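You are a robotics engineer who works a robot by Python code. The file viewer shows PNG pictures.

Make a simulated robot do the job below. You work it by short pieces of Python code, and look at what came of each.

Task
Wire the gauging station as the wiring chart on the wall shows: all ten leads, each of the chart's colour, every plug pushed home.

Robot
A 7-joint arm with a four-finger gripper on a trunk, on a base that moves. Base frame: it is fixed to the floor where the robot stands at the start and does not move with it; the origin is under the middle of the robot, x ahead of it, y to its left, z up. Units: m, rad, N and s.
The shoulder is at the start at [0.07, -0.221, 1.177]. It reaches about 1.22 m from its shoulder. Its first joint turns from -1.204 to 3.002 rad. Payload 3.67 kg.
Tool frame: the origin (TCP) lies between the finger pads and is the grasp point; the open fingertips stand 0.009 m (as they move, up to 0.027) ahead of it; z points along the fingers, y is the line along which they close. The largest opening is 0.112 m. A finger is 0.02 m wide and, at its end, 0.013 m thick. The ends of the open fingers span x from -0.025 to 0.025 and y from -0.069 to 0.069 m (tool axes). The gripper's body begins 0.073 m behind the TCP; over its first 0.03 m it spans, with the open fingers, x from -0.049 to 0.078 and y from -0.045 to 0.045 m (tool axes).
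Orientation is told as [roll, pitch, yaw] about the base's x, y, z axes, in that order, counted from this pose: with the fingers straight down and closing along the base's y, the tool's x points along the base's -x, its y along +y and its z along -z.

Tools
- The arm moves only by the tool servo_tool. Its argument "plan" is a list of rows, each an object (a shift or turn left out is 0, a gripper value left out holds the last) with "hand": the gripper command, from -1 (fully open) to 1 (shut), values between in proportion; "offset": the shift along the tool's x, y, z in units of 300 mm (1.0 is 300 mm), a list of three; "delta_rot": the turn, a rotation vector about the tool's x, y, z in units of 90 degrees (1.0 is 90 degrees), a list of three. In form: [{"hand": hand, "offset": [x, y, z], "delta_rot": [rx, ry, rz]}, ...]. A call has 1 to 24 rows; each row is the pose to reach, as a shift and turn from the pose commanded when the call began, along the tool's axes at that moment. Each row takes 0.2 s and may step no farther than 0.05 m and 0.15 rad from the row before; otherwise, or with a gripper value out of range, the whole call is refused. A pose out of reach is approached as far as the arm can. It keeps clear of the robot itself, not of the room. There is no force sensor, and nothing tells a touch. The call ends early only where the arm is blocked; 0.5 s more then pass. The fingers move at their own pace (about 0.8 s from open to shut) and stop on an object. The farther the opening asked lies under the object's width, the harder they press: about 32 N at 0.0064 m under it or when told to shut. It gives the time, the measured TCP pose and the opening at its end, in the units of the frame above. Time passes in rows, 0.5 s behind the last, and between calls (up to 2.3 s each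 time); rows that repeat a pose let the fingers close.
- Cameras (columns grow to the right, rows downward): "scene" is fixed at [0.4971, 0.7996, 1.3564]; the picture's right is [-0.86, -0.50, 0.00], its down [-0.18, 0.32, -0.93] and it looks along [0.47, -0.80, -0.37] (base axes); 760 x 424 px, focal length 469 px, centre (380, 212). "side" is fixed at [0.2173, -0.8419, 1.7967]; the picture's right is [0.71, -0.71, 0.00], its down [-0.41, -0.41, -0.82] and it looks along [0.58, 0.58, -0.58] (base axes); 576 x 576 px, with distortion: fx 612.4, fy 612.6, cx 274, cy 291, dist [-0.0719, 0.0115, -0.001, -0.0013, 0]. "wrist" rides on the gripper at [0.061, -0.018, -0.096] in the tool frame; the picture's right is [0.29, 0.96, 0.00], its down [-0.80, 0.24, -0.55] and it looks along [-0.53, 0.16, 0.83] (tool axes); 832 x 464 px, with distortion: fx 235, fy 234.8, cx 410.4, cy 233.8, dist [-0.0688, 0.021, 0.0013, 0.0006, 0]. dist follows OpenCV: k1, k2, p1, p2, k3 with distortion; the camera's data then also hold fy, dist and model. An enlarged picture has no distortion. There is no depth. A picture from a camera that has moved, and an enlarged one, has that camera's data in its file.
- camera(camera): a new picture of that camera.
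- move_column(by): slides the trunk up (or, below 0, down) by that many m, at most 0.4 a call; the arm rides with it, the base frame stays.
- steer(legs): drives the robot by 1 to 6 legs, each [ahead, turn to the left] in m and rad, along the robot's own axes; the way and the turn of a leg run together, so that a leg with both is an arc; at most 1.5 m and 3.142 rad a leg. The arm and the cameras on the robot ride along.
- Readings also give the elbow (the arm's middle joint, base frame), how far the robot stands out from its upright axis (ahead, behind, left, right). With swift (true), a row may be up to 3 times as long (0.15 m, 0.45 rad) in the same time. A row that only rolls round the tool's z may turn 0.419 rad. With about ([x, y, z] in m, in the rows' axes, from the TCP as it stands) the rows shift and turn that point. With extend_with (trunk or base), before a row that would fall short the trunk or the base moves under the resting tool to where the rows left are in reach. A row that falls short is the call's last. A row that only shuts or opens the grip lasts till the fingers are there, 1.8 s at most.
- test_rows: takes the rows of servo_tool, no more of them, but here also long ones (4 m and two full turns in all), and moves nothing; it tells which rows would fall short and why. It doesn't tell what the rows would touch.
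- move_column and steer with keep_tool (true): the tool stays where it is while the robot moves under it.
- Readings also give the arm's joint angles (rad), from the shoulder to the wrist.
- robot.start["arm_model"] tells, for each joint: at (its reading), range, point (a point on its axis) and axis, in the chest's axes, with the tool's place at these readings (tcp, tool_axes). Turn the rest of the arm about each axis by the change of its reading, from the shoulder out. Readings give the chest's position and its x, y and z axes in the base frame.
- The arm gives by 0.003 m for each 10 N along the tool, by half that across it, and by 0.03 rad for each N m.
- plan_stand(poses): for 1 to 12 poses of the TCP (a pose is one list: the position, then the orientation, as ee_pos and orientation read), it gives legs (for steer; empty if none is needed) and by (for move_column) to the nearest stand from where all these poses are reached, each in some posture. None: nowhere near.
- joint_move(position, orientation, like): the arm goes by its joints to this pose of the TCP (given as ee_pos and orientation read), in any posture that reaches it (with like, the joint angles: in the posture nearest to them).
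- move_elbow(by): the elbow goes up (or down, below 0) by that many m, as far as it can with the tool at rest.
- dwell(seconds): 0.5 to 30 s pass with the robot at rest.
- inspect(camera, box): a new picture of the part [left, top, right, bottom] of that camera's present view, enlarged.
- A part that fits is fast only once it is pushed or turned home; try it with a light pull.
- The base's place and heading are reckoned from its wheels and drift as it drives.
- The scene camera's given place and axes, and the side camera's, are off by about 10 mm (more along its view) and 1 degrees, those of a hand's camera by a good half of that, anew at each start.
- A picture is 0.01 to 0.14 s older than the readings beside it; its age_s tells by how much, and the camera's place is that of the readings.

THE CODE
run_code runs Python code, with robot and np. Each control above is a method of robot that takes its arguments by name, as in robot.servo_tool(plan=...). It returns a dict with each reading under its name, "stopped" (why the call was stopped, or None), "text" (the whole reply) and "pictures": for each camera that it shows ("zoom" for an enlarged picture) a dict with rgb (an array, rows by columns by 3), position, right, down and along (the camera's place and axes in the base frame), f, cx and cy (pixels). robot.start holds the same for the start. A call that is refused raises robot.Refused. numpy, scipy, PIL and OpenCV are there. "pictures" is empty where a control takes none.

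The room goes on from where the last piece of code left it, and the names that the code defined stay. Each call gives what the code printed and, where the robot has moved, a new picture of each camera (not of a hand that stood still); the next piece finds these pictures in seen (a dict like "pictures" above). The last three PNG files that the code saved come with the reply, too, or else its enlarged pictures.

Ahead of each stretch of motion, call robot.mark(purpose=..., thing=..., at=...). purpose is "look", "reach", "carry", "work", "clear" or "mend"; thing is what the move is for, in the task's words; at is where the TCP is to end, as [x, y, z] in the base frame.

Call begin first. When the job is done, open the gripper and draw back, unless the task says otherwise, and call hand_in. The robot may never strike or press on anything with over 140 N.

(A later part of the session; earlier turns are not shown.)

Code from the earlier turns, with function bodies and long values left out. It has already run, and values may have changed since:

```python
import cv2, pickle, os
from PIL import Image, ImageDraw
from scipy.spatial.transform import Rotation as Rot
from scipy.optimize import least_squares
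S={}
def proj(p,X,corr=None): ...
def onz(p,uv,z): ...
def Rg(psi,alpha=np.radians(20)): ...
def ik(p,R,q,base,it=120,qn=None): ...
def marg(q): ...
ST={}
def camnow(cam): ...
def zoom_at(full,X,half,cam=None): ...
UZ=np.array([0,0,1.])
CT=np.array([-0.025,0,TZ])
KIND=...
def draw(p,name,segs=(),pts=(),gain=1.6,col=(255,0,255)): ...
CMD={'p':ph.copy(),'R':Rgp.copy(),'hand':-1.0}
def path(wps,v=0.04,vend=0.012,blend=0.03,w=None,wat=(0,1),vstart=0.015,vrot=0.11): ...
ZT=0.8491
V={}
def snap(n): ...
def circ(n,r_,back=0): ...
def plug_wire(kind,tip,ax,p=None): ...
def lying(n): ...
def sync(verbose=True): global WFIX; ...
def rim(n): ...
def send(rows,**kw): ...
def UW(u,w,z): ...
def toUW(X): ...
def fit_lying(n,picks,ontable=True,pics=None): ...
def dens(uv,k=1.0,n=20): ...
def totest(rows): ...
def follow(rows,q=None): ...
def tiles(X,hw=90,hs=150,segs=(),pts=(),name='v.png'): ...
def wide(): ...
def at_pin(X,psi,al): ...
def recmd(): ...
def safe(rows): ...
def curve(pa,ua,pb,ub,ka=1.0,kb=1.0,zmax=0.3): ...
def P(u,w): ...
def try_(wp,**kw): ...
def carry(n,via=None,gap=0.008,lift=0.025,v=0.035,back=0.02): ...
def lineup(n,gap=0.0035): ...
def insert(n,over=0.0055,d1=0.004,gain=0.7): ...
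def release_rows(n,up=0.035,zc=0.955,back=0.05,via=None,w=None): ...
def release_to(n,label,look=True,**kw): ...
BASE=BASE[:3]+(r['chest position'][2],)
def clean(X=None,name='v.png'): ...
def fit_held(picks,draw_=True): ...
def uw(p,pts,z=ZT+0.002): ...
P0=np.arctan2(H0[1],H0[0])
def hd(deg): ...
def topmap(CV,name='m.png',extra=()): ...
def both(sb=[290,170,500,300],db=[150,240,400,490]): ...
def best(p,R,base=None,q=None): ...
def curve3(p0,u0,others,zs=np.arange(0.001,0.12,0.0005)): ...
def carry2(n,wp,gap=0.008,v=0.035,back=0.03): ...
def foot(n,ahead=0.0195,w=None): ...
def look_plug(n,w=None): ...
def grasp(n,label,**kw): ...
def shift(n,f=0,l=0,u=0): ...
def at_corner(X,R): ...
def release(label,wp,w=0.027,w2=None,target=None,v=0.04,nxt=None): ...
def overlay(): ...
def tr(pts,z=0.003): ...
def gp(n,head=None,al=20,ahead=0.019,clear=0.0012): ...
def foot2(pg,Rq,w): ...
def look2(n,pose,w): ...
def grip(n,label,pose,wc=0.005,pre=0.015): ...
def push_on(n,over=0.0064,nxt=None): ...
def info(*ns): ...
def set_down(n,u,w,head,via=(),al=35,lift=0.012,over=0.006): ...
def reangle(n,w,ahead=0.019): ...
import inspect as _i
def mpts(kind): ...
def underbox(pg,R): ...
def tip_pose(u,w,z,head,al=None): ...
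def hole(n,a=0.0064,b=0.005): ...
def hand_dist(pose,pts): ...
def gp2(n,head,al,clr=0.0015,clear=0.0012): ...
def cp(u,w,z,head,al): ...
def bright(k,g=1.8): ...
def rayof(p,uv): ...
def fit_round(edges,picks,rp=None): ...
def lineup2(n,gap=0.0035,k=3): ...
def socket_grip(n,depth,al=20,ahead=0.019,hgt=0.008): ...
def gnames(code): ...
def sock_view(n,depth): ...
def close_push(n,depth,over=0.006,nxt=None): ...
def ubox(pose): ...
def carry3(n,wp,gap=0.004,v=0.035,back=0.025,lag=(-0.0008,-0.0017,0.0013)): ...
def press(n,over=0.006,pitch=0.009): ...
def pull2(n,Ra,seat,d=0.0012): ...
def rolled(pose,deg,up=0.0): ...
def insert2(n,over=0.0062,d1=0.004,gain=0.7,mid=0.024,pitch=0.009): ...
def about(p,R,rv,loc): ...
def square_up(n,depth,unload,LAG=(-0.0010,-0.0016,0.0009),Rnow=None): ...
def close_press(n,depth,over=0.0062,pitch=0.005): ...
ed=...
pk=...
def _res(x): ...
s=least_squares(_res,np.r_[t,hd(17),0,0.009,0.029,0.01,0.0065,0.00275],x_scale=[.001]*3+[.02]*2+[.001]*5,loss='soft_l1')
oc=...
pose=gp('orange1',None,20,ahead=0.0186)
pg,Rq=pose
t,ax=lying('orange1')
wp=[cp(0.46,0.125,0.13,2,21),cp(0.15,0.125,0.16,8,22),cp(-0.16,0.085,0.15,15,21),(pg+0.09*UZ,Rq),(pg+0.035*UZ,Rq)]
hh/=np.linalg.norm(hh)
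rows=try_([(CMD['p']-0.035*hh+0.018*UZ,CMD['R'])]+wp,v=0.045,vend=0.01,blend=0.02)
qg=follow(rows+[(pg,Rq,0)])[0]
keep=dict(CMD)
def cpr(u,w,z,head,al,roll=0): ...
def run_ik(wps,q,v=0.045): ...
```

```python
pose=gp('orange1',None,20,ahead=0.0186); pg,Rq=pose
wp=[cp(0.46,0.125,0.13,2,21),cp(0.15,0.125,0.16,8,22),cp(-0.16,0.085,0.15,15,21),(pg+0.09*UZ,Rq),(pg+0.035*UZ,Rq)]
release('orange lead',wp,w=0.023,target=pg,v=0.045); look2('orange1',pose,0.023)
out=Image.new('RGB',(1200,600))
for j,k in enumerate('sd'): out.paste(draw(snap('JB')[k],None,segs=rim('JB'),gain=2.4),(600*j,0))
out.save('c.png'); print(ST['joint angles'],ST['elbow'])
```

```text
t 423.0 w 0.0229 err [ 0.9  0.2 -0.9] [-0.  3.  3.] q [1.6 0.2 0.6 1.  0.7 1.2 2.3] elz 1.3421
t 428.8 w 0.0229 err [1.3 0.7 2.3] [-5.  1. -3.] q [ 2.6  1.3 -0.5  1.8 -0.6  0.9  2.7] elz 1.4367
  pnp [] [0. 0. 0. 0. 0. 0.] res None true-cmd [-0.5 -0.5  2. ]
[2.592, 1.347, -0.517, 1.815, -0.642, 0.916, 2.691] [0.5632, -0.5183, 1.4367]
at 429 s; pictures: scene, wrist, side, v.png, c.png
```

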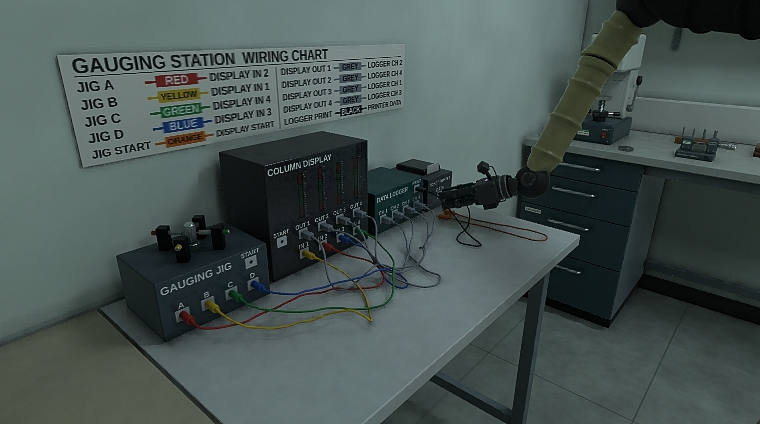

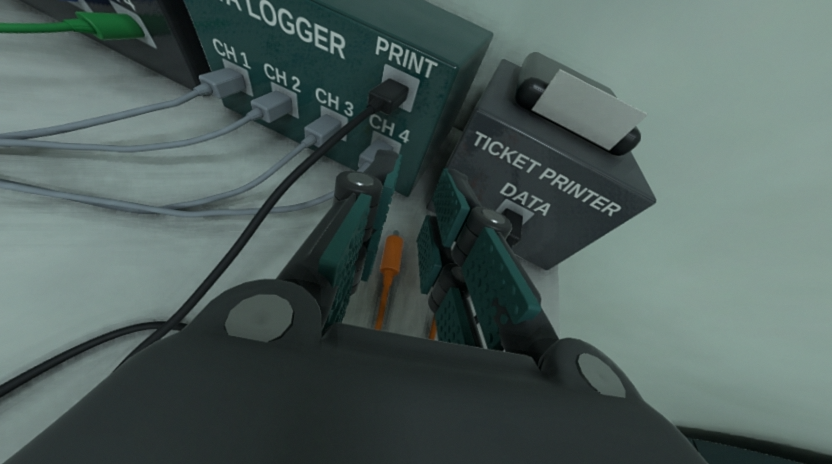

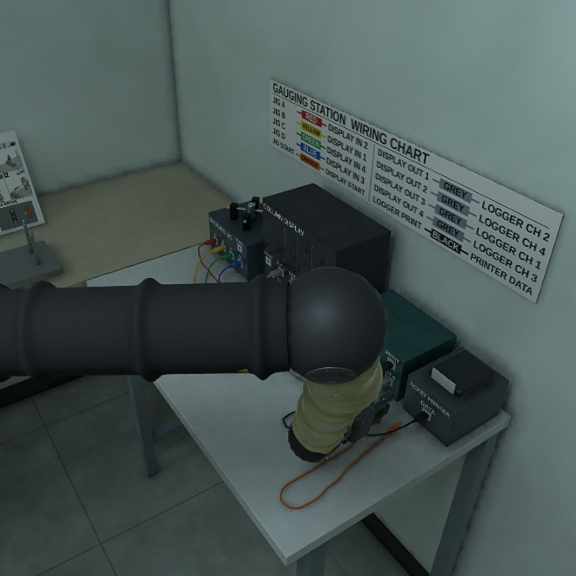

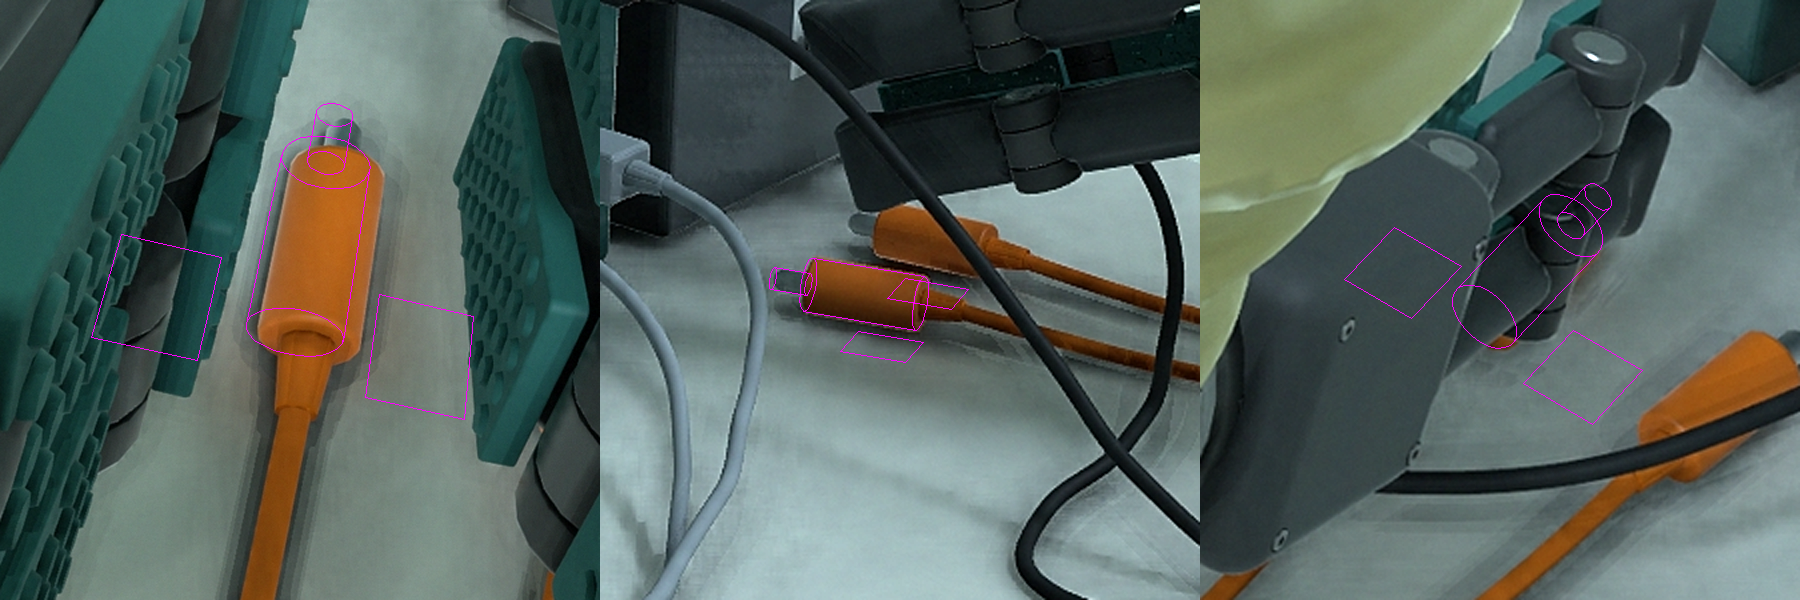

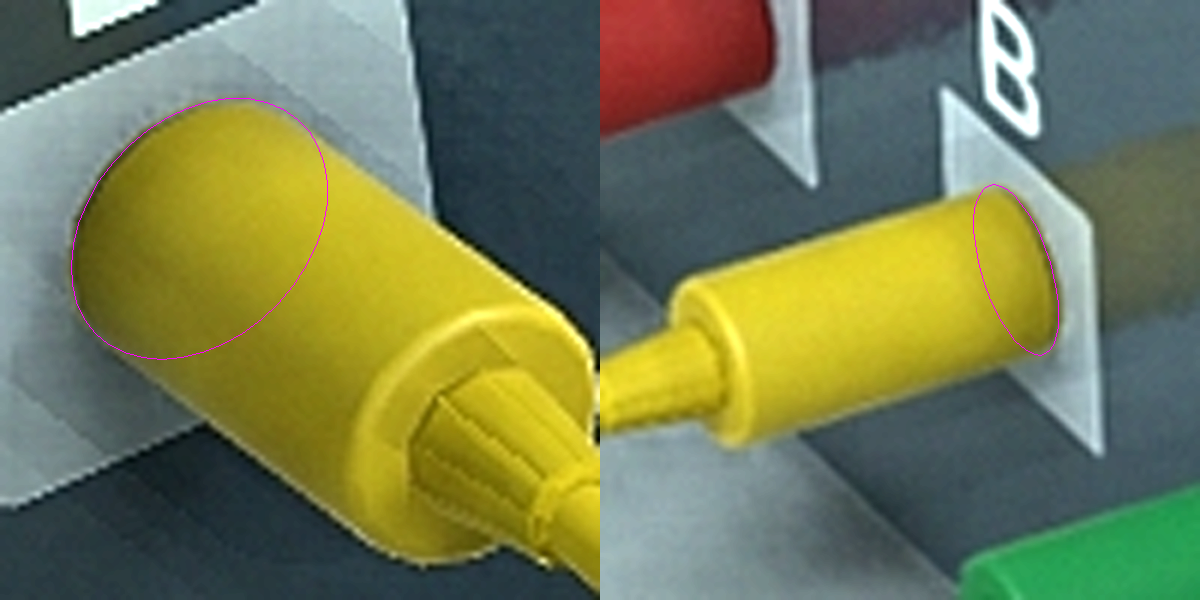

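```python
shift('orange1',f=-0.6,l=-1.8,u=-1.0)
pose=gp('orange1',None,20,ahead=0.0186,clear=0.0005); qn=np.array(ST['joint angles'])
def hi_path(hdg,al,roll,zt=0.665):
    return [cpr(-0.19,0.068,0.12,15,20),cpr(-0.2,0.055,0.40,(15+hdg)/2,(20+al)/2,roll*0.65),cpr(-0.21,0.04,zt,hdg,al,roll),cpr(-0.10,0.22,zt+0.01,hdg,al,roll),cpr(0.2,0.255,zt,hdg,al,roll*0.8),cpr(0.545,0.205,zt-0.03,hdg+10,al,roll*0.6),cpr(0.39,0.31,0.40,15,15,roll*0.3),cpr(0.335,0.27,0.27,5,20),cpr(0.329,0.07,0.10,0,20)]
for hdg,al,roll in((15,0,-45),(0,10,-45),(0,0,-45),(-10,10,-45),(0,10,-60),(10,5,-60),(-10,0,-30)):
    W_=hi_path(hdg,al,roll); o_=run_ik([(CMD['p'],CMD['R'])]+W_,qn)
    rows=path(W_,v=0.045); tx=robot.test_rows(plan=totest(rows[::int(np.ceil(len(rows)/23))]+rows[-1:]))['text']
    print(hdg,al,roll,'max q',o_[:,:7].max(0).round(2),'min',o_[:,:7].min(0).round(2),'err',o_[:,7].max().round(3),'elz',o_[:,10].max().round(2),'|',tx[:150])
```

```text
15 0 -45 max q [2.94 1.4  0.05 2.45 0.82 1.09 2.99] min [ 1.86 -0.39 -1.03  1.53 -0.69  0.67  2.63] err 0.0 elz 1.89 | would fall short: row 8, 9, 10, 11, 12, 13, 14 (row 8: the arm would meet the robot's body; short by 0.01 m and 0.0 rad; another posture of the arm re
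0 10 -45 max q [2.93 1.4  0.04 2.38 1.38 1.09 2.99] min [ 1.86 -0.39 -0.96  1.53 -0.69  0.49  1.92] err 0.0 elz 1.89 | would fall short: row 8, 9, 10, 11, 12, 13, 14, 15 (row 8: the arm would meet the robot's body; short by 0.09 m and 0.035 rad; another posture of the 
0 0 -45 max q [2.9  1.4  0.05 2.44 1.15 1.08 2.99] min [ 1.86 -0.39 -0.95  1.53 -0.69  0.76  2.15] err 0.0 elz 1.88 | would fall short: row 8, 9, 10, 11, 12, 13 (row 8: the arm would meet the robot's body; short by 0.046 m and 0.017 rad; another posture of the arm rea
-10 10 -45 max q [2.91 1.4  0.04 2.35 1.65 1.09 2.99] min [ 1.86 -0.39 -0.94  1.53 -0.69  0.48  1.7 ] err 0.0 elz 1.87 | would fall short: row 8, 9, 10, 11, 12, 13, 14, 15 (row 8: the arm would meet the robot's body; short by 0.11 m and 0.052 rad; another posture of the 
0 10 -60 max q [2.93 1.4  0.04 2.39 1.38 1.09 2.99] min [ 1.86 -0.39 -0.99  1.53 -0.69  0.5   1.77] err 0.0 elz 1.88 | would fall short: row 8, 9, 10, 11, 12, 13, 14 (row 8: the arm would meet the robot's body; short by 0.103 m and 0.07 rad; another posture of the arm 
10 5 -60 max q [2.91 1.4  0.04 2.43 0.87 1.09 2.99] min [ 1.86 -0.39 -1.03  1.53 -0.69  0.57  2.23] err 0.0 elz 1.88 | would fall short: row 8, 9, 10, 11, 12, 13, 14 (row 8: the arm would meet the robot's body; short by 0.049 m and 0.017 rad; another posture of the arm
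-10 0 -30 max q [2.91 1.4  0.05 2.41 1.41 1.08 2.99] min [ 1.86 -0.39 -0.88  1.53 -0.69  0.75  2.08] err 0.0 elz 1.88 | would fall short: row 8, 9, 10, 11 (row 8: the arm would meet the robot's body; short by 0.06 m and 0.017 rad; another posture of the arm reaches the
at 429 s; pictures: scene, wrist, side
```

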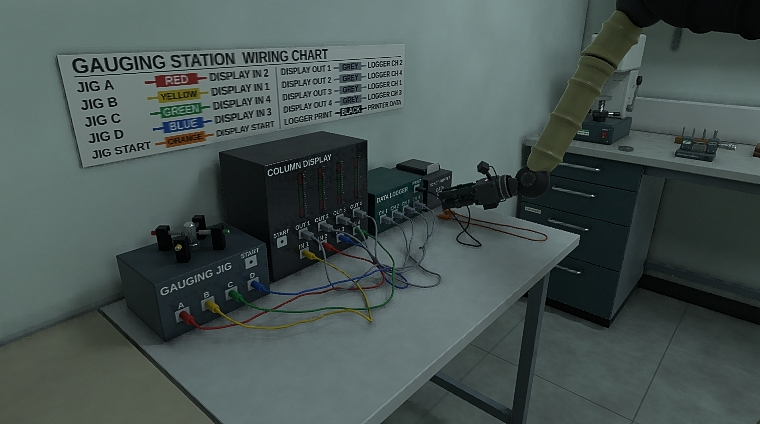

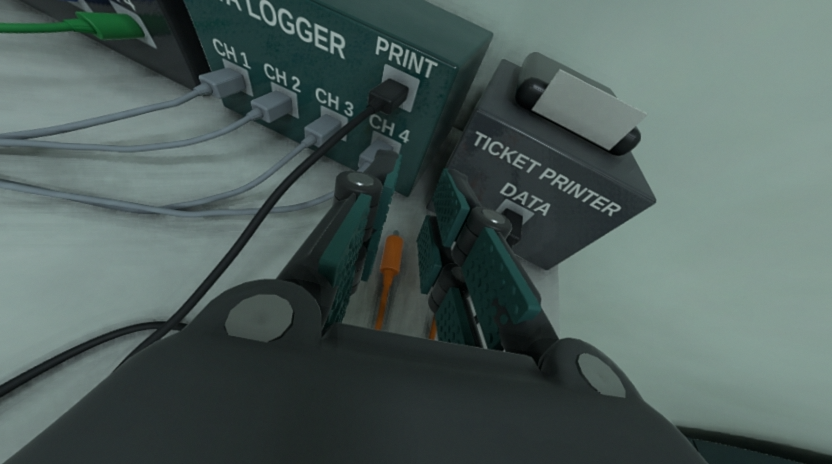

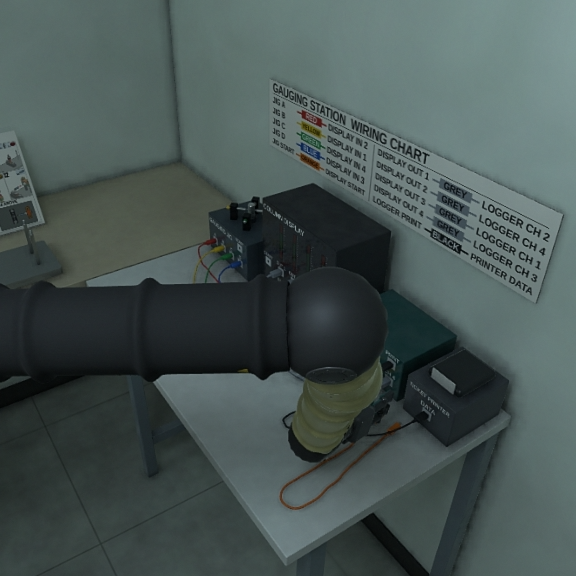

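```python
def hi_path(hdg,al,roll,zt=0.675,wt=0.10):
    return [cpr(-0.19,0.068,0.12,15,20),cpr(-0.2,0.055,0.40,(15+hdg)/2,(20+al)/2,roll*0.65),cpr(-0.21,0.04,zt,hdg,al,roll),cpr(-0.08,wt,zt+0.01,hdg,al,roll),cpr(0.25,wt+0.03,zt,hdg,al,roll*0.8),cpr(0.555,0.205,zt-0.04,hdg+5,al,roll*0.6),cpr(0.40,0.31,0.40,20,15,roll*0.3),cpr(0.335,0.27,0.27,5,20),cpr(0.329,0.07,0.10,0,20)]
for hdg,al,roll,wt in((15,0,-45,0.1),(30,0,-55,0.1),(30,0,-55,0.16),(45,0,-60,0.16),(30,-10,-50,0.16),(45,-10,-55,0.2),(20,-15,-45,0.14)):
    W_=hi_path(hdg,al,roll,wt=wt); o_=run_ik([(CMD['p'],CMD['R'])]+W_,qn)
    rows=path(W_,v=0.045); tx=robot.test_rows(plan=totest(rows[::int(np.ceil(len(rows)/23))]+rows[-1:]))['text']
    print(hdg,al,roll,wt,'max q',o_[:,:7].max(0).round(2),'min',o_[:,:7].min(0).round(2),'err',o_[:,7].max().round(3),'elz',o_[:,10].max().round(2),'|',tx[:130])
```

```text
15 0 -45 0.1 max q [2.91 1.4  0.05 2.17 0.82 1.08 2.99] min [ 1.86 -0.39 -1.02  1.53 -0.69  0.65  2.43] err 0.0 elz 1.87 | every row is in reach
30 0 -55 0.1 max q [2.9  1.4  0.04 2.17 0.81 1.12 2.99] min [ 1.86 -0.35 -1.1   1.53 -1.02  0.71  2.73] err 0.0 elz 1.87 | every row is in reach
30 0 -55 0.16 max q [2.91 1.4  0.05 2.28 0.82 1.17 2.99] min [ 1.86 -0.36 -1.1   1.53 -1.02  0.7   2.73] err 0.0 elz 1.88 | every row is in reach
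45 0 -60 0.16 max q [2.91 1.4  0.04 2.21 0.82 1.34 2.99] min [ 1.86 -0.32 -1.14  1.53 -1.29  0.82  2.73] err 0.0 elz 1.88 | every row is in reach
30 -10 -50 0.16 max q [2.91 1.4  0.1  2.3  0.8  1.34 2.93] min [ 1.87 -0.22 -1.08  1.53 -0.91  0.86  2.62] err 0.0 elz 1.88 | every row is in reach
45 -10 -55 0.2 max q [2.92 1.4  0.09 2.33 0.8  1.52 2.93] min [ 1.87 -0.18 -1.12  1.53 -1.18  0.86  2.73] err 0.0 elz 1.88 | every row is in reach
20 -15 -45 0.14 max q [2.89 1.4  0.17 2.29 0.79 1.34 2.85] min [ 1.87 -0.17 -1.01  1.53 -0.69  0.86  2.43] err 0.0 elz 1.87 | every row is in reach
at 429 s; pictures: scene, wrist, side
```

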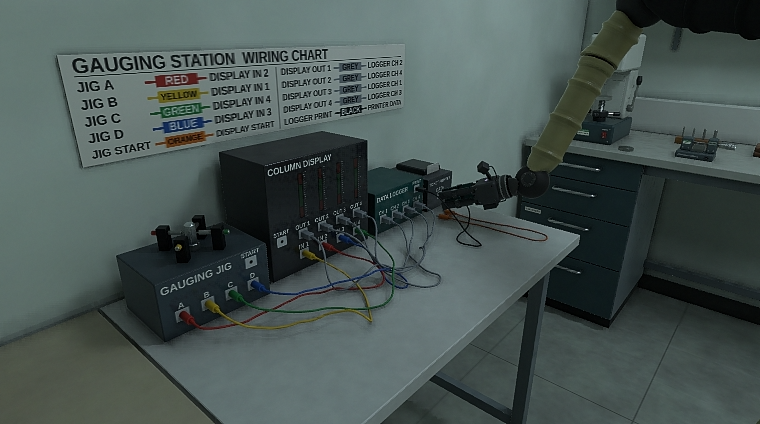

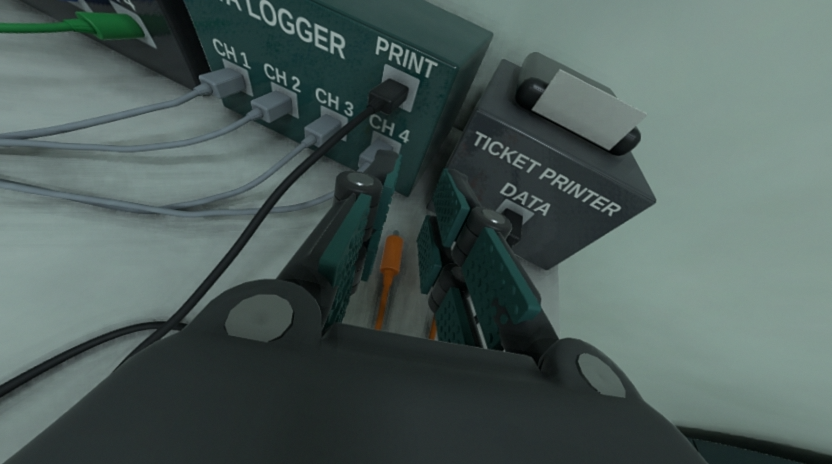

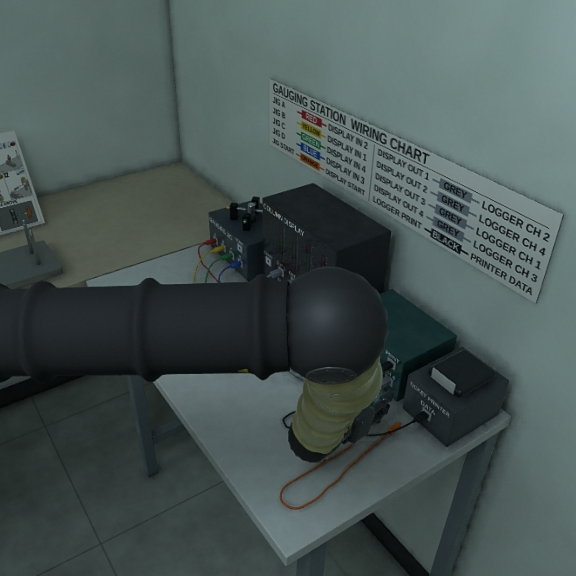

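```python
grip('orange1','orange lead',pose,wc=0.004); overlay()
```

```text
t 431.1 w 0.014 err [ 2.4 -0.   1.2] [-0.  1. -1.] q [ 2.6  1.5 -0.4  1.7 -0.7  0.8  2.6] elz 1.3753
  pnp [] [0. 0. 0. 0. 0. 0.] res None true-cmd [0.9 0.5 1.7]
  held {'kind': 'orange', 'tip': array([-0.011 ,  0.    ,  0.0493]), 'ax': array([0.3391, 0.    , 0.9407]), 'label': 'orange lead'}
  pnp [] [0. 0. 0. 0. 0. 0.] res None true-cmd [0.9 0.5 1.7]
at 431 s; pictures: scene, wrist, side, v.png
```

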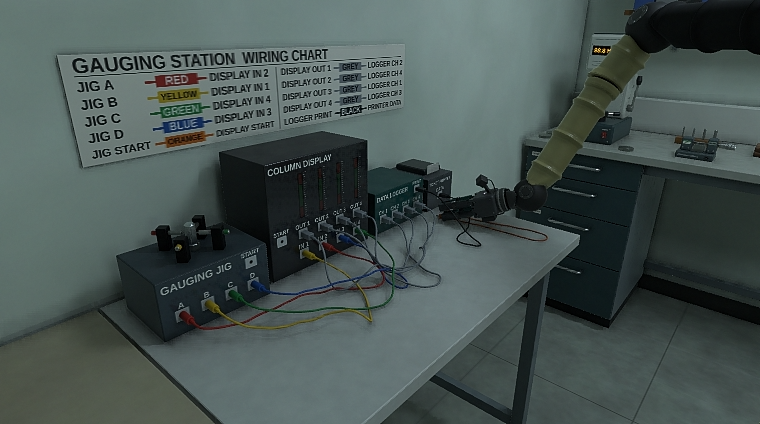

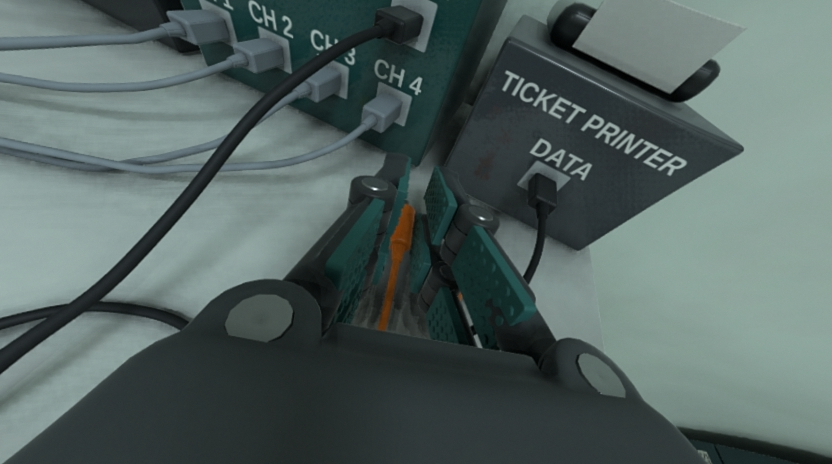

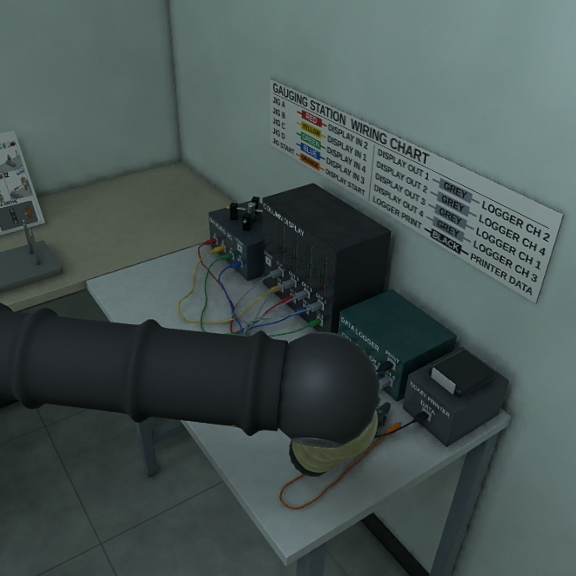

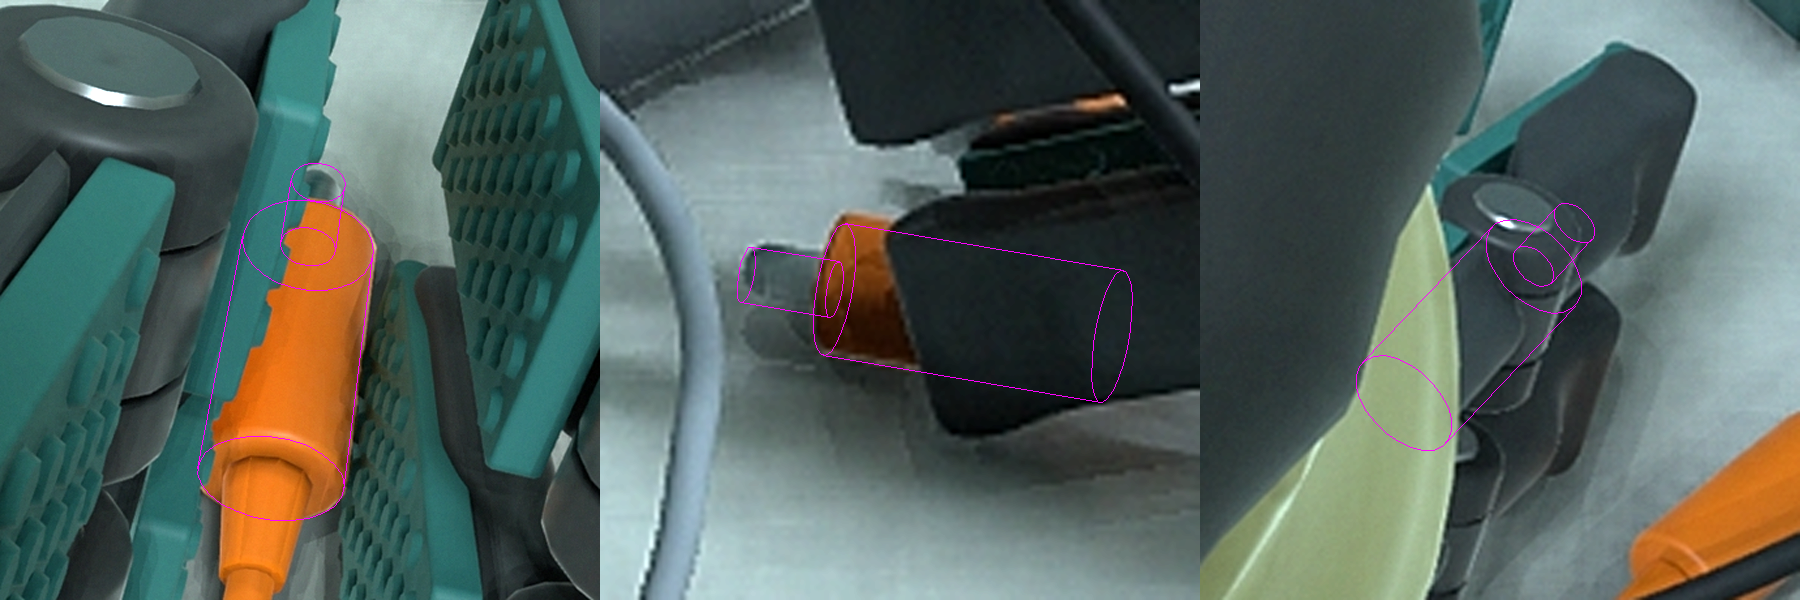

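```python
wp=[(CMD['p']+0.05*UZ,CMD['R']),cpr(-0.192,0.066,0.14,15,17,-5),cpr(-0.205,0.05,0.34,17,3,-26),cpr(-0.215,0.04,0.50,19,-8,-38)]
rows=try_(wp,v=0.035,vend=0.012,blend=0.03)
robot.mark(purpose='carry',thing='orange lead',at=wp[-1][0].tolist()); send(rows)
both([390,100,570,265],[270,300,470,500])
```

```text
17 (array([ 2.81,  0.64, -0.95,  1.99, -0.68,  1.33,  2.7 ]), array([0.16, 0.  , 1.37]), np.float64(0.0001)) every row is in reach
t 435.1 w 0.014 err [ 1.4 -1.9  0.8] [ 1.  1. -2.] q [ 2.8  0.6 -1.   2.  -0.7  1.3  2.7] elz 1.7513
at 436 s; pictures: scene, wrist, side, a.png, b.png
```

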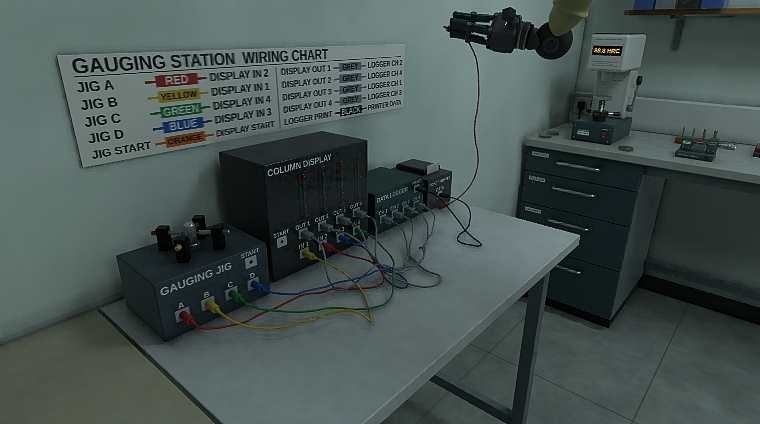

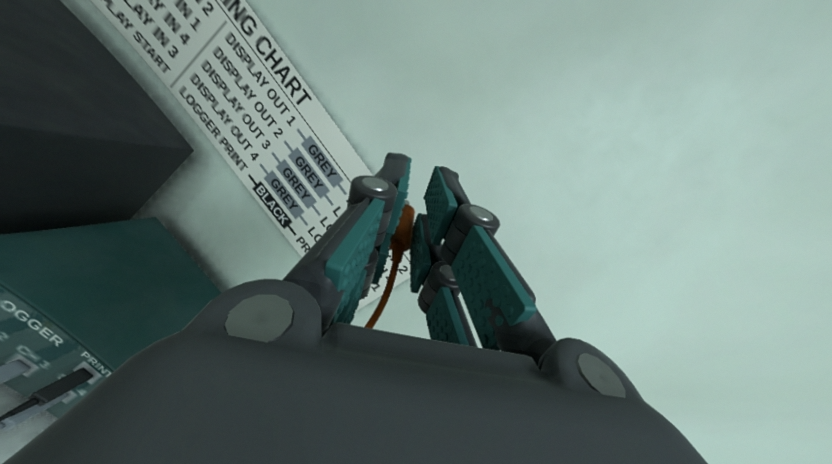

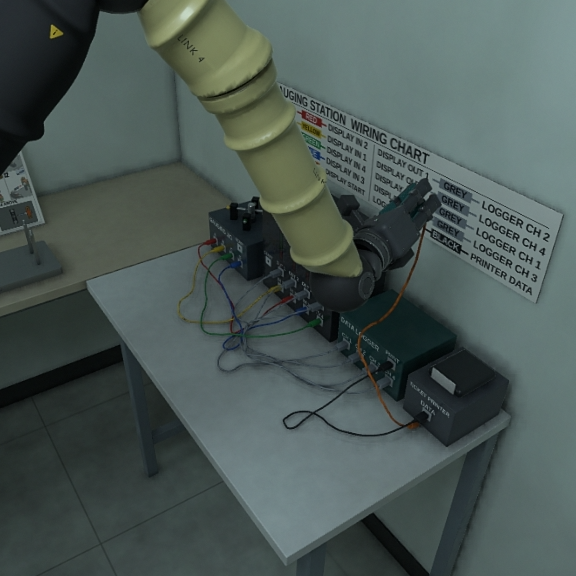

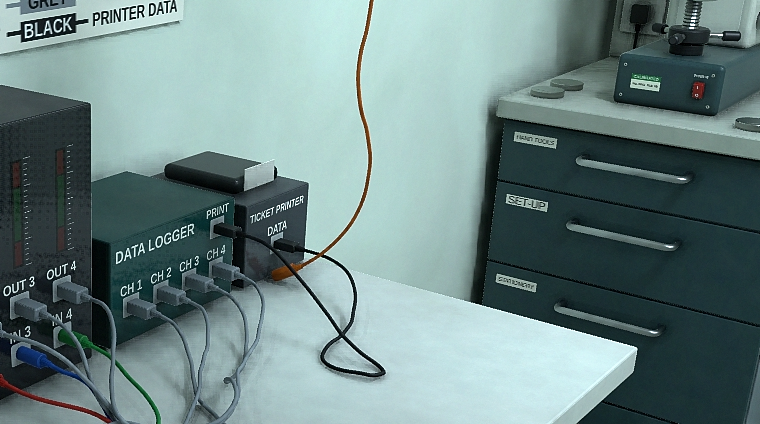

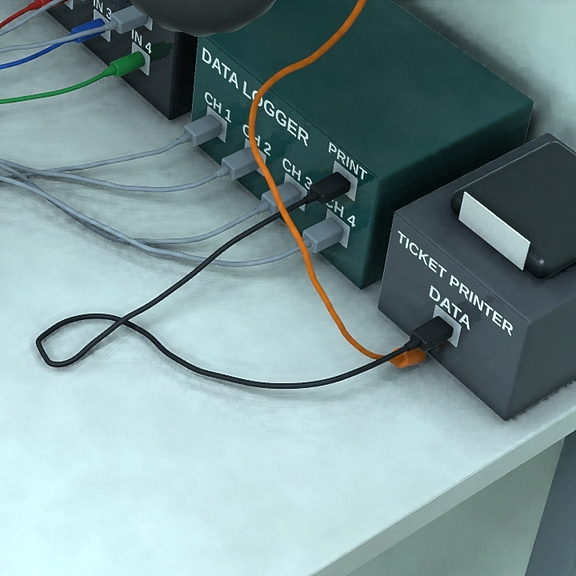

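```python
print(uw(V['D'],[(392,360),(425,356)],ZT+0.008))
wp=[cpr(-0.195,0.04,0.58,20,-13,-43),cpr(-0.18,0.06,0.64,20,-15,-45),cpr(-0.165,0.09,0.685,20,-15,-45)]
rows=try_(wp,v=0.022,vend=0.008,blend=0.02,vstart=0.012)
robot.mark(purpose='carry',thing='orange lead',at=wp[-1][0].tolist()); send(rows)
both([390,100,570,265],[270,300,470,500])
```

```text
[[-0.239, 0.03], [-0.249, 0.008]]
11 (array([ 2.89,  0.3 , -1.  ,  2.12, -0.59,  1.33,  2.75]), array([0.07, 0.  , 1.76]), np.float64(0.0001)) every row is in reach
t 438.8 w 0.014 err [ 1.3 -0.4  1.4] [ 3. -0. -2.] q [ 2.9  0.3 -1.   2.1 -0.6  1.3  2.8] elz 1.8408
at 440 s; pictures: scene, wrist, side, a.png, b.png
```

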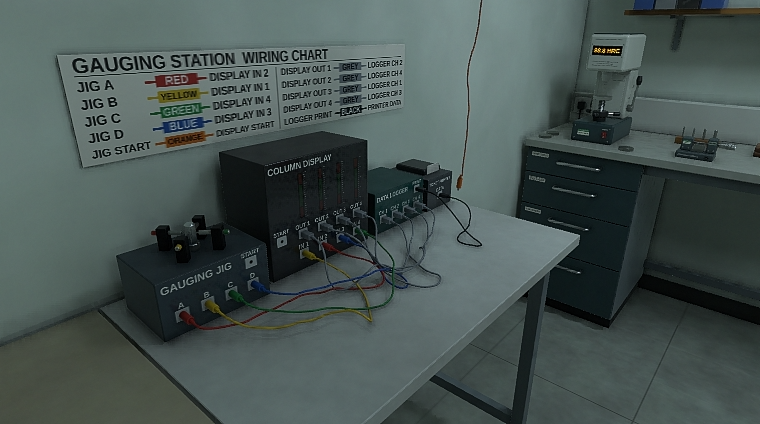

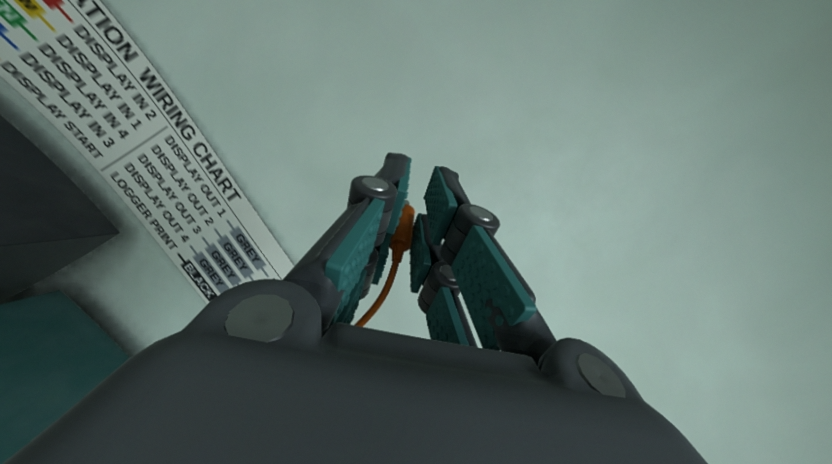

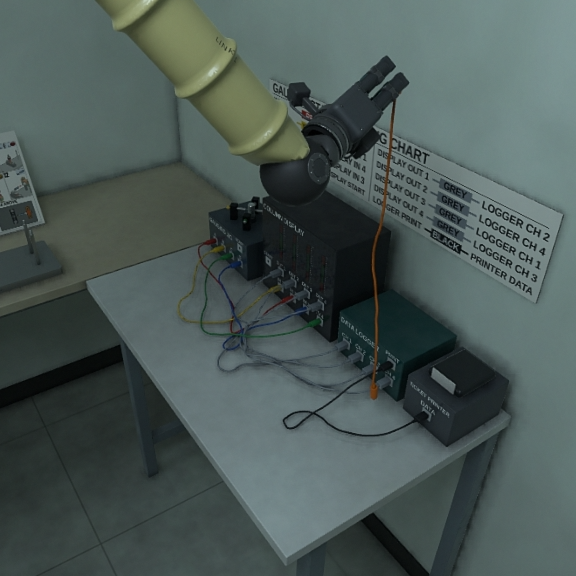

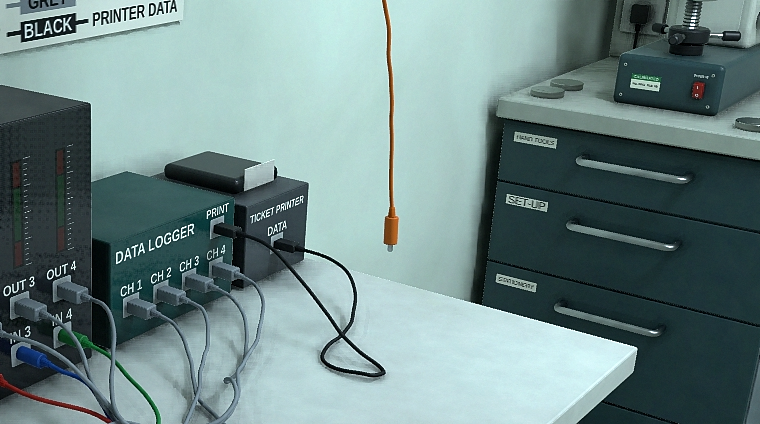

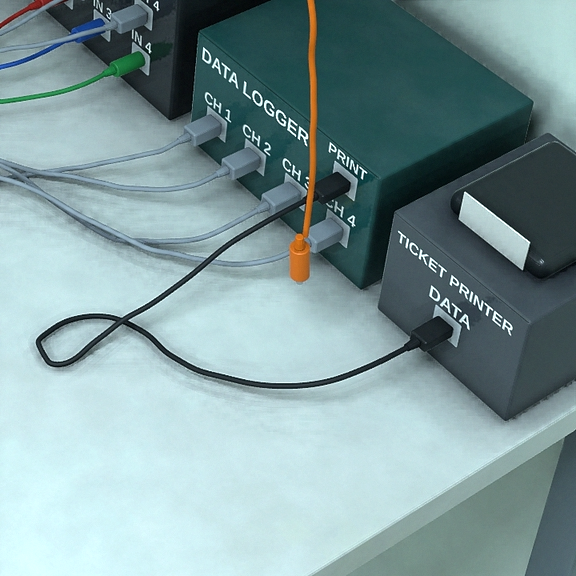

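```python
def tri2(pa,ua,pb,ub):
    o1,d1=rayof(pa,ua); o2,d2=rayof(pb,ub); s_=np.linalg.lstsq(np.c_[d1,-d2],o2-o1,rcond=None)[0]; A_,B_=o1+s_[0]*d1,o2+s_[1]*d2; return (A_+B_)/2,np.linalg.norm(A_-B_)
Xh,gap=tri2(V['S'],(389,252),V['D'],(299,283)); print(toUW(Xh)-[0,0,ZT],gap,'corner',toUW(ST['p']+ST['R']@CT)-[0,0,ZT])
wp=[cpr(-0.05,0.13,0.68,20,-15,-45),cpr(0.25,0.165,0.665,25,-15,-38),cpr(0.50,0.21,0.645,32,-12,-32),cpr(0.56,0.225,0.63,35,-10,-30)]
rows=try_(wp,v=0.042,vend=0.006,blend=0.05,vstart=0.008); print([round(float(np.linalg.norm(rows[i+1][0]-rows[i][0])),3) for i in range(len(rows)-1)])
```

```text
[-0.2243  0.1393  0.0976] 0.06161475033463009 corner [-0.1652  0.0887  0.6864]
24 (array([ 2.55, -0.13,  0.06,  1.82,  0.33,  1.03,  2.46]), array([0.06, 0.  , 1.79]), np.float64(0.0001)) every row is in reach
[0.016, 0.025, 0.035, 0.042, 0.042, 0.042, 0.042, 0.042, 0.042, 0.042, 0.042, 0.042, 0.042, 0.04, 0.036, 0.032, 0.028, 0.025, 0.021, 0.017, 0.013, 0.008, 0.006]
at 443 s; pictures: scene, wrist, side
```

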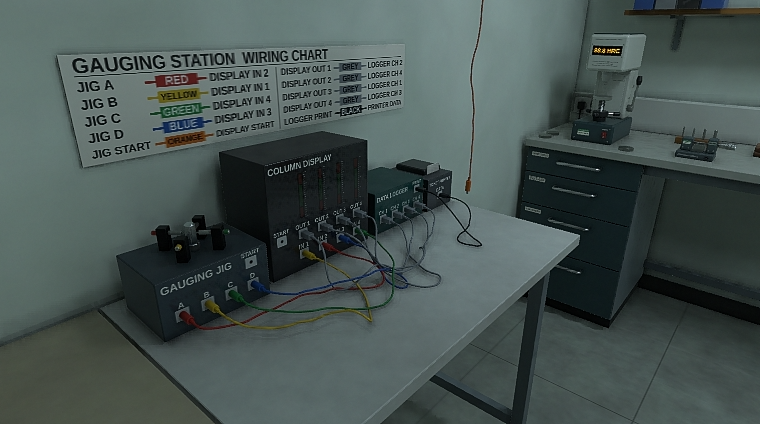

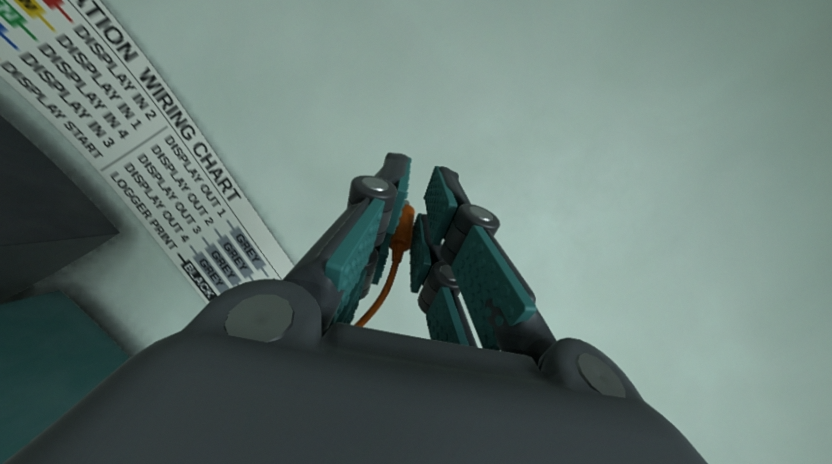

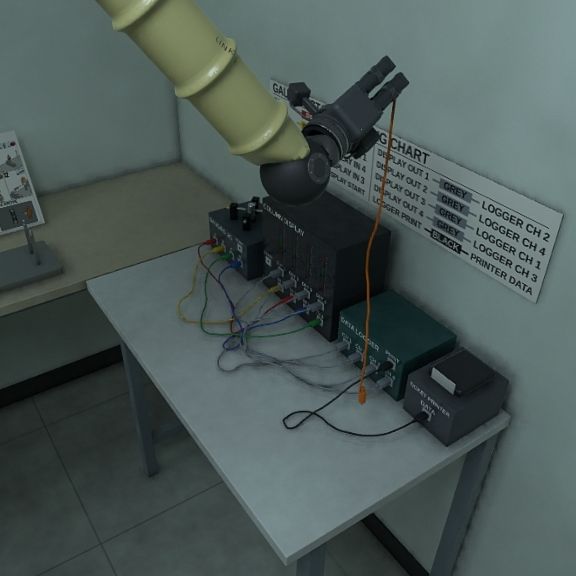

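```python
def orange_low(p,box):
    im=p['rgb'].astype(int); m=(im[...,0]>1.55*im[...,1])&(im[...,1]>1.6*im[...,2])&(im[...,0]>45); x0,y0,x1,y1=box; m2=np.zeros_like(m); m2[y0:y1,x0:x1]=m[y0:y1,x0:x1]
    yy,xx=np.nonzero(m2)
    if not len(yy): return None
    k=yy>=yy.max()-5; return float(xx[k].mean()),float(yy.max())
tr_=[]
for i in range(24):
    r=robot.camera(camera='scene' if i%2==0 else 'side'); c='scene' if i%2==0 else 'side'
    tr_.append((c,r.get('time'),orange_low(r['pictures'][c],(425,120,520,230) if c=='scene' else (320,330,430,440))))
for a in tr_: print(a)
```

```text
('scene', None, (461.94117647058823, 188.0))
('side', None, (347.58620689655174, 406.0))
('scene', None, (473.2857142857143, 191.0))
('side', None, (371.4193548387097, 398.0))
('scene', None, (464.875, 189.0))
('side', None, (347.08, 407.0))
('scene', None, (470.6875, 190.0))
('side', None, (371.0689655172414, 398.0))
('scene', None, (466.5, 189.0))
('side', None, (346.88461538461536, 407.0))
('scene', None, (472.0, 191.0))
('side', None, (370.2083333333333, 399.0))
('scene', None, (468.94117647058823, 190.0))
('side', None, (347.9310344827586, 406.0))
('scene', None, (467.7647058823529, 189.0))
('side', None, (369.0, 399.0))
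('scene', None, (471.94117647058823, 191.0))
('side', None, (350.14285714285717, 406.0))
('scene', None, (464.05555555555554, 188.0))
('side', None, (365.85714285714283, 400.0))
('scene', None, (473.94117647058823, 191.0))
('side', None, (354.3333333333333, 404.0))
('scene', None, (466.5, 189.0))
('side', None, (361.0, 402.0))
at 455 s; pictures: none, as the robot has not moved
```

```python
wp=[cpr(-0.05,0.13,0.687,20,-15,-45),cpr(0.28,0.165,0.68,25,-15,-38),cpr(0.48,0.2,0.655,32,-12,-32),cpr(0.56,0.21,0.635,35,-10,-30)]
rows=try_(wp,v=0.043,vend=0.006,blend=0.05,vstart=0.008); assert len(rows)<=24
robot.mark(purpose='carry',thing='orange lead',at=wp[-1][0].tolist()); send(rows)
both([200,220,480,400],[90,200,290,400]); print(uw(V['D'],[(255,330),(290,360),(275,280)]))
```

```text
24 (array([ 2.55, -0.13,  0.03,  1.79,  0.32,  1.  ,  2.49]), array([0.06, 0.  , 1.79]), np.float64(0.0)) every row is in reach
t 461.0 w 0.014 err [ 0.7 -0.2  1. ] [ 0. -1.  4.] q [ 2.6 -0.1  0.   1.8  0.3  1.   2.5] elz 1.7854
[[0.36, 0.253], [0.305, 0.247], [0.418, 0.204]]
at 462 s; pictures: scene, wrist, side, a.png, b.png
```

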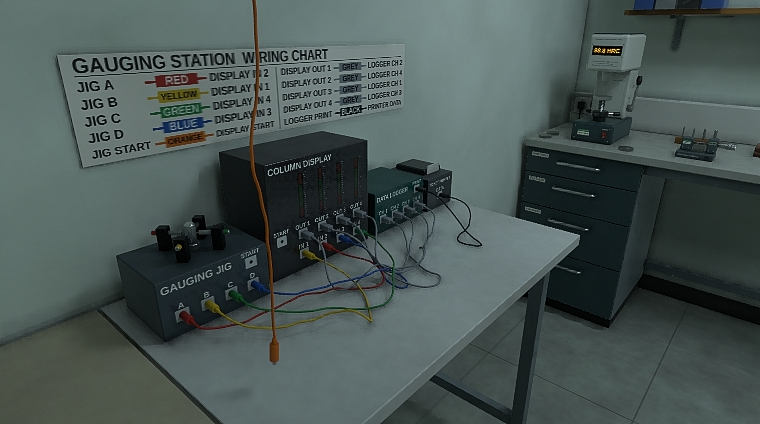

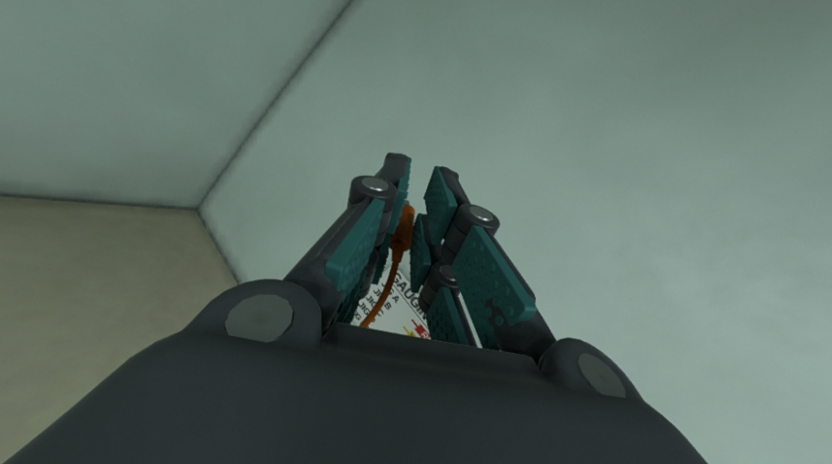

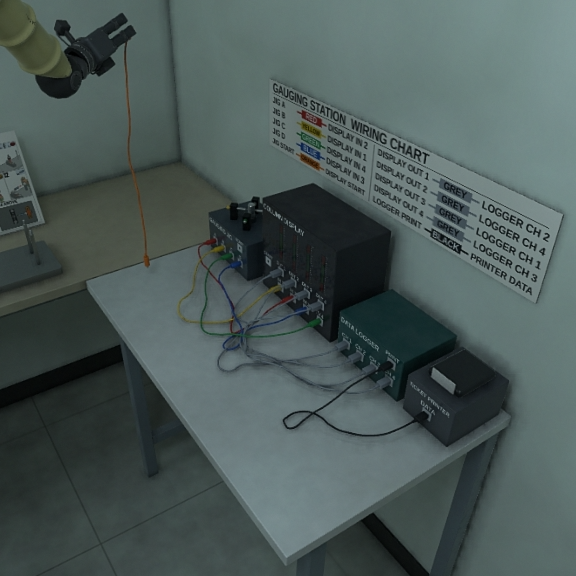

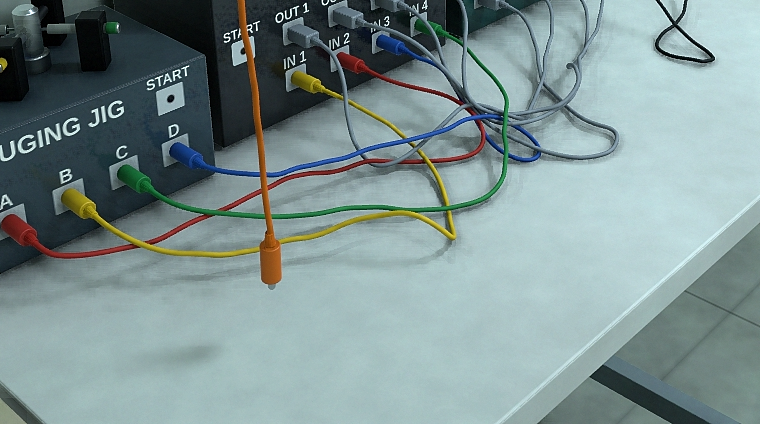

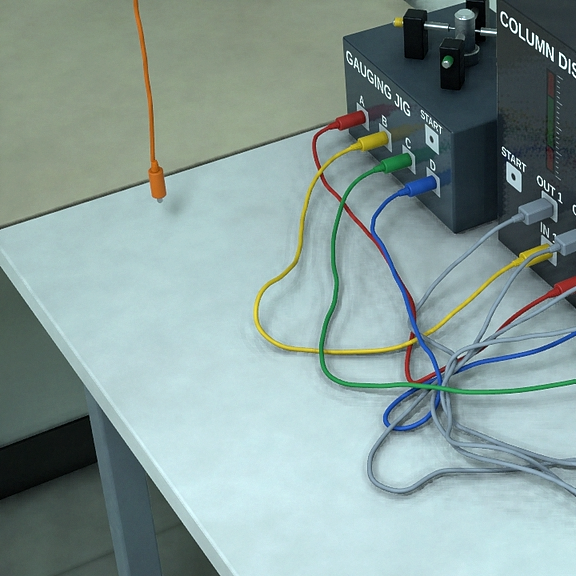

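```python
A_=[];B_=[]
for i in range(22):
    c='scene' if i<11 else 'side'; p_=camnow(c); uv=orange_low(p_,(225,335,340,400) if c=='scene' else (110,235,175,300))
    (A_ if c=='scene' else B_).append(uv); 
    if c=='scene': ps_=p_
    else: pd_=p_
A_=np.array(A_);B_=np.array(B_); print(A_.round(0).tolist(),B_.round(0).tolist())
def undist(p,uv):
    if p.get('dist') is None: return dict(p),uv
    K=np.array([[p['f'],0,p['cx']],[0,p.get('fy',p['f']),p['cy']],[0,0,1]]); x=cv2.undistortPoints(np.array([[uv]],float),K,np.array(p['dist']))[0,0]; return p,(x[0]*p['f']+p['cx'],x[1]*p['f']+p['cy'])
ma=(A_.max(0)+A_.min(0))/2+[0.5,1]; mb=(B_.max(0)+B_.min(0))/2+[0.5,1]
Xh,gap=tri2(*undist(ps_,ma),*undist(pd_,mb)); print('body front',toUW(Xh)-[0,0,ZT],gap,'corner',toUW(ST['p']+ST['R']@CT)-[0,0,ZT])
```

```text
[[274.0, 361.0], [286.0, 346.0], [297.0, 345.0], [284.0, 358.0], [276.0, 357.0], [290.0, 344.0], [296.0, 347.0], [282.0, 359.0], [277.0, 356.0], [288.0, 348.0], [290.0, 350.0]] [[150.0, 268.0], [150.0, 268.0], [150.0, 268.0], [150.0, 268.0], [150.0, 268.0], [150.0, 268.0], [150.0, 268.0], [150.0, 268.0], [150.0, 268.0], [150.0, 268.0], [150.0, 268.0]]
body front [0.5221 0.2504 0.0498] 0.0012573281731955383 corner [0.56   0.2093 0.636 ]
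at 470 s; pictures: none, as the robot has not moved
```

```python
wp=[cpr(0.553,0.215,0.592,35,-8,-28),cpr(0.506,0.246,0.555,33,-4,-24),cpr(0.433,0.29,0.465,26,4,-17),cpr(0.385,0.302,0.405,19,9,-11)]
wp2=[cpr(0.338,0.265,0.335,8,15,-4),cpr(0.326,0.17,0.23,2,19,0),cpr(0.329,0.085,0.115,0,20,0)]
try_(wp+wp2,v=0.03,vend=0.008,blend=0.02,vstart=0.008)
rows=try_(wp,v=0.026,vend=0.012,blend=0.02,vstart=0.008)
robot.mark(purpose='carry',thing='orange lead',at=wp[-1][0].tolist()); send(rows)
both([220,250,480,410],[90,220,270,400])
```

```text
27 (array([1.9 , 0.21, 0.09, 1.58, 0.71, 1.06, 2.8 ]), array([0.19, 0.  , 1.51]), np.float64(0.0001)) every row is in reach
14 (array([ 2.47, -0.01,  0.15,  2.2 ,  0.6 ,  1.23,  2.72]), array([0.28, 0.  , 1.77]), np.float64(0.0)) every row is in reach
t 473.5 w 0.014 err [0.9 0.3 0.7] [-4. -4. -4.] q [2.5 0.  0.2 2.2 0.6 1.2 2.7] elz 1.7621
at 475 s; pictures: scene, wrist, side, a.png, b.png
```

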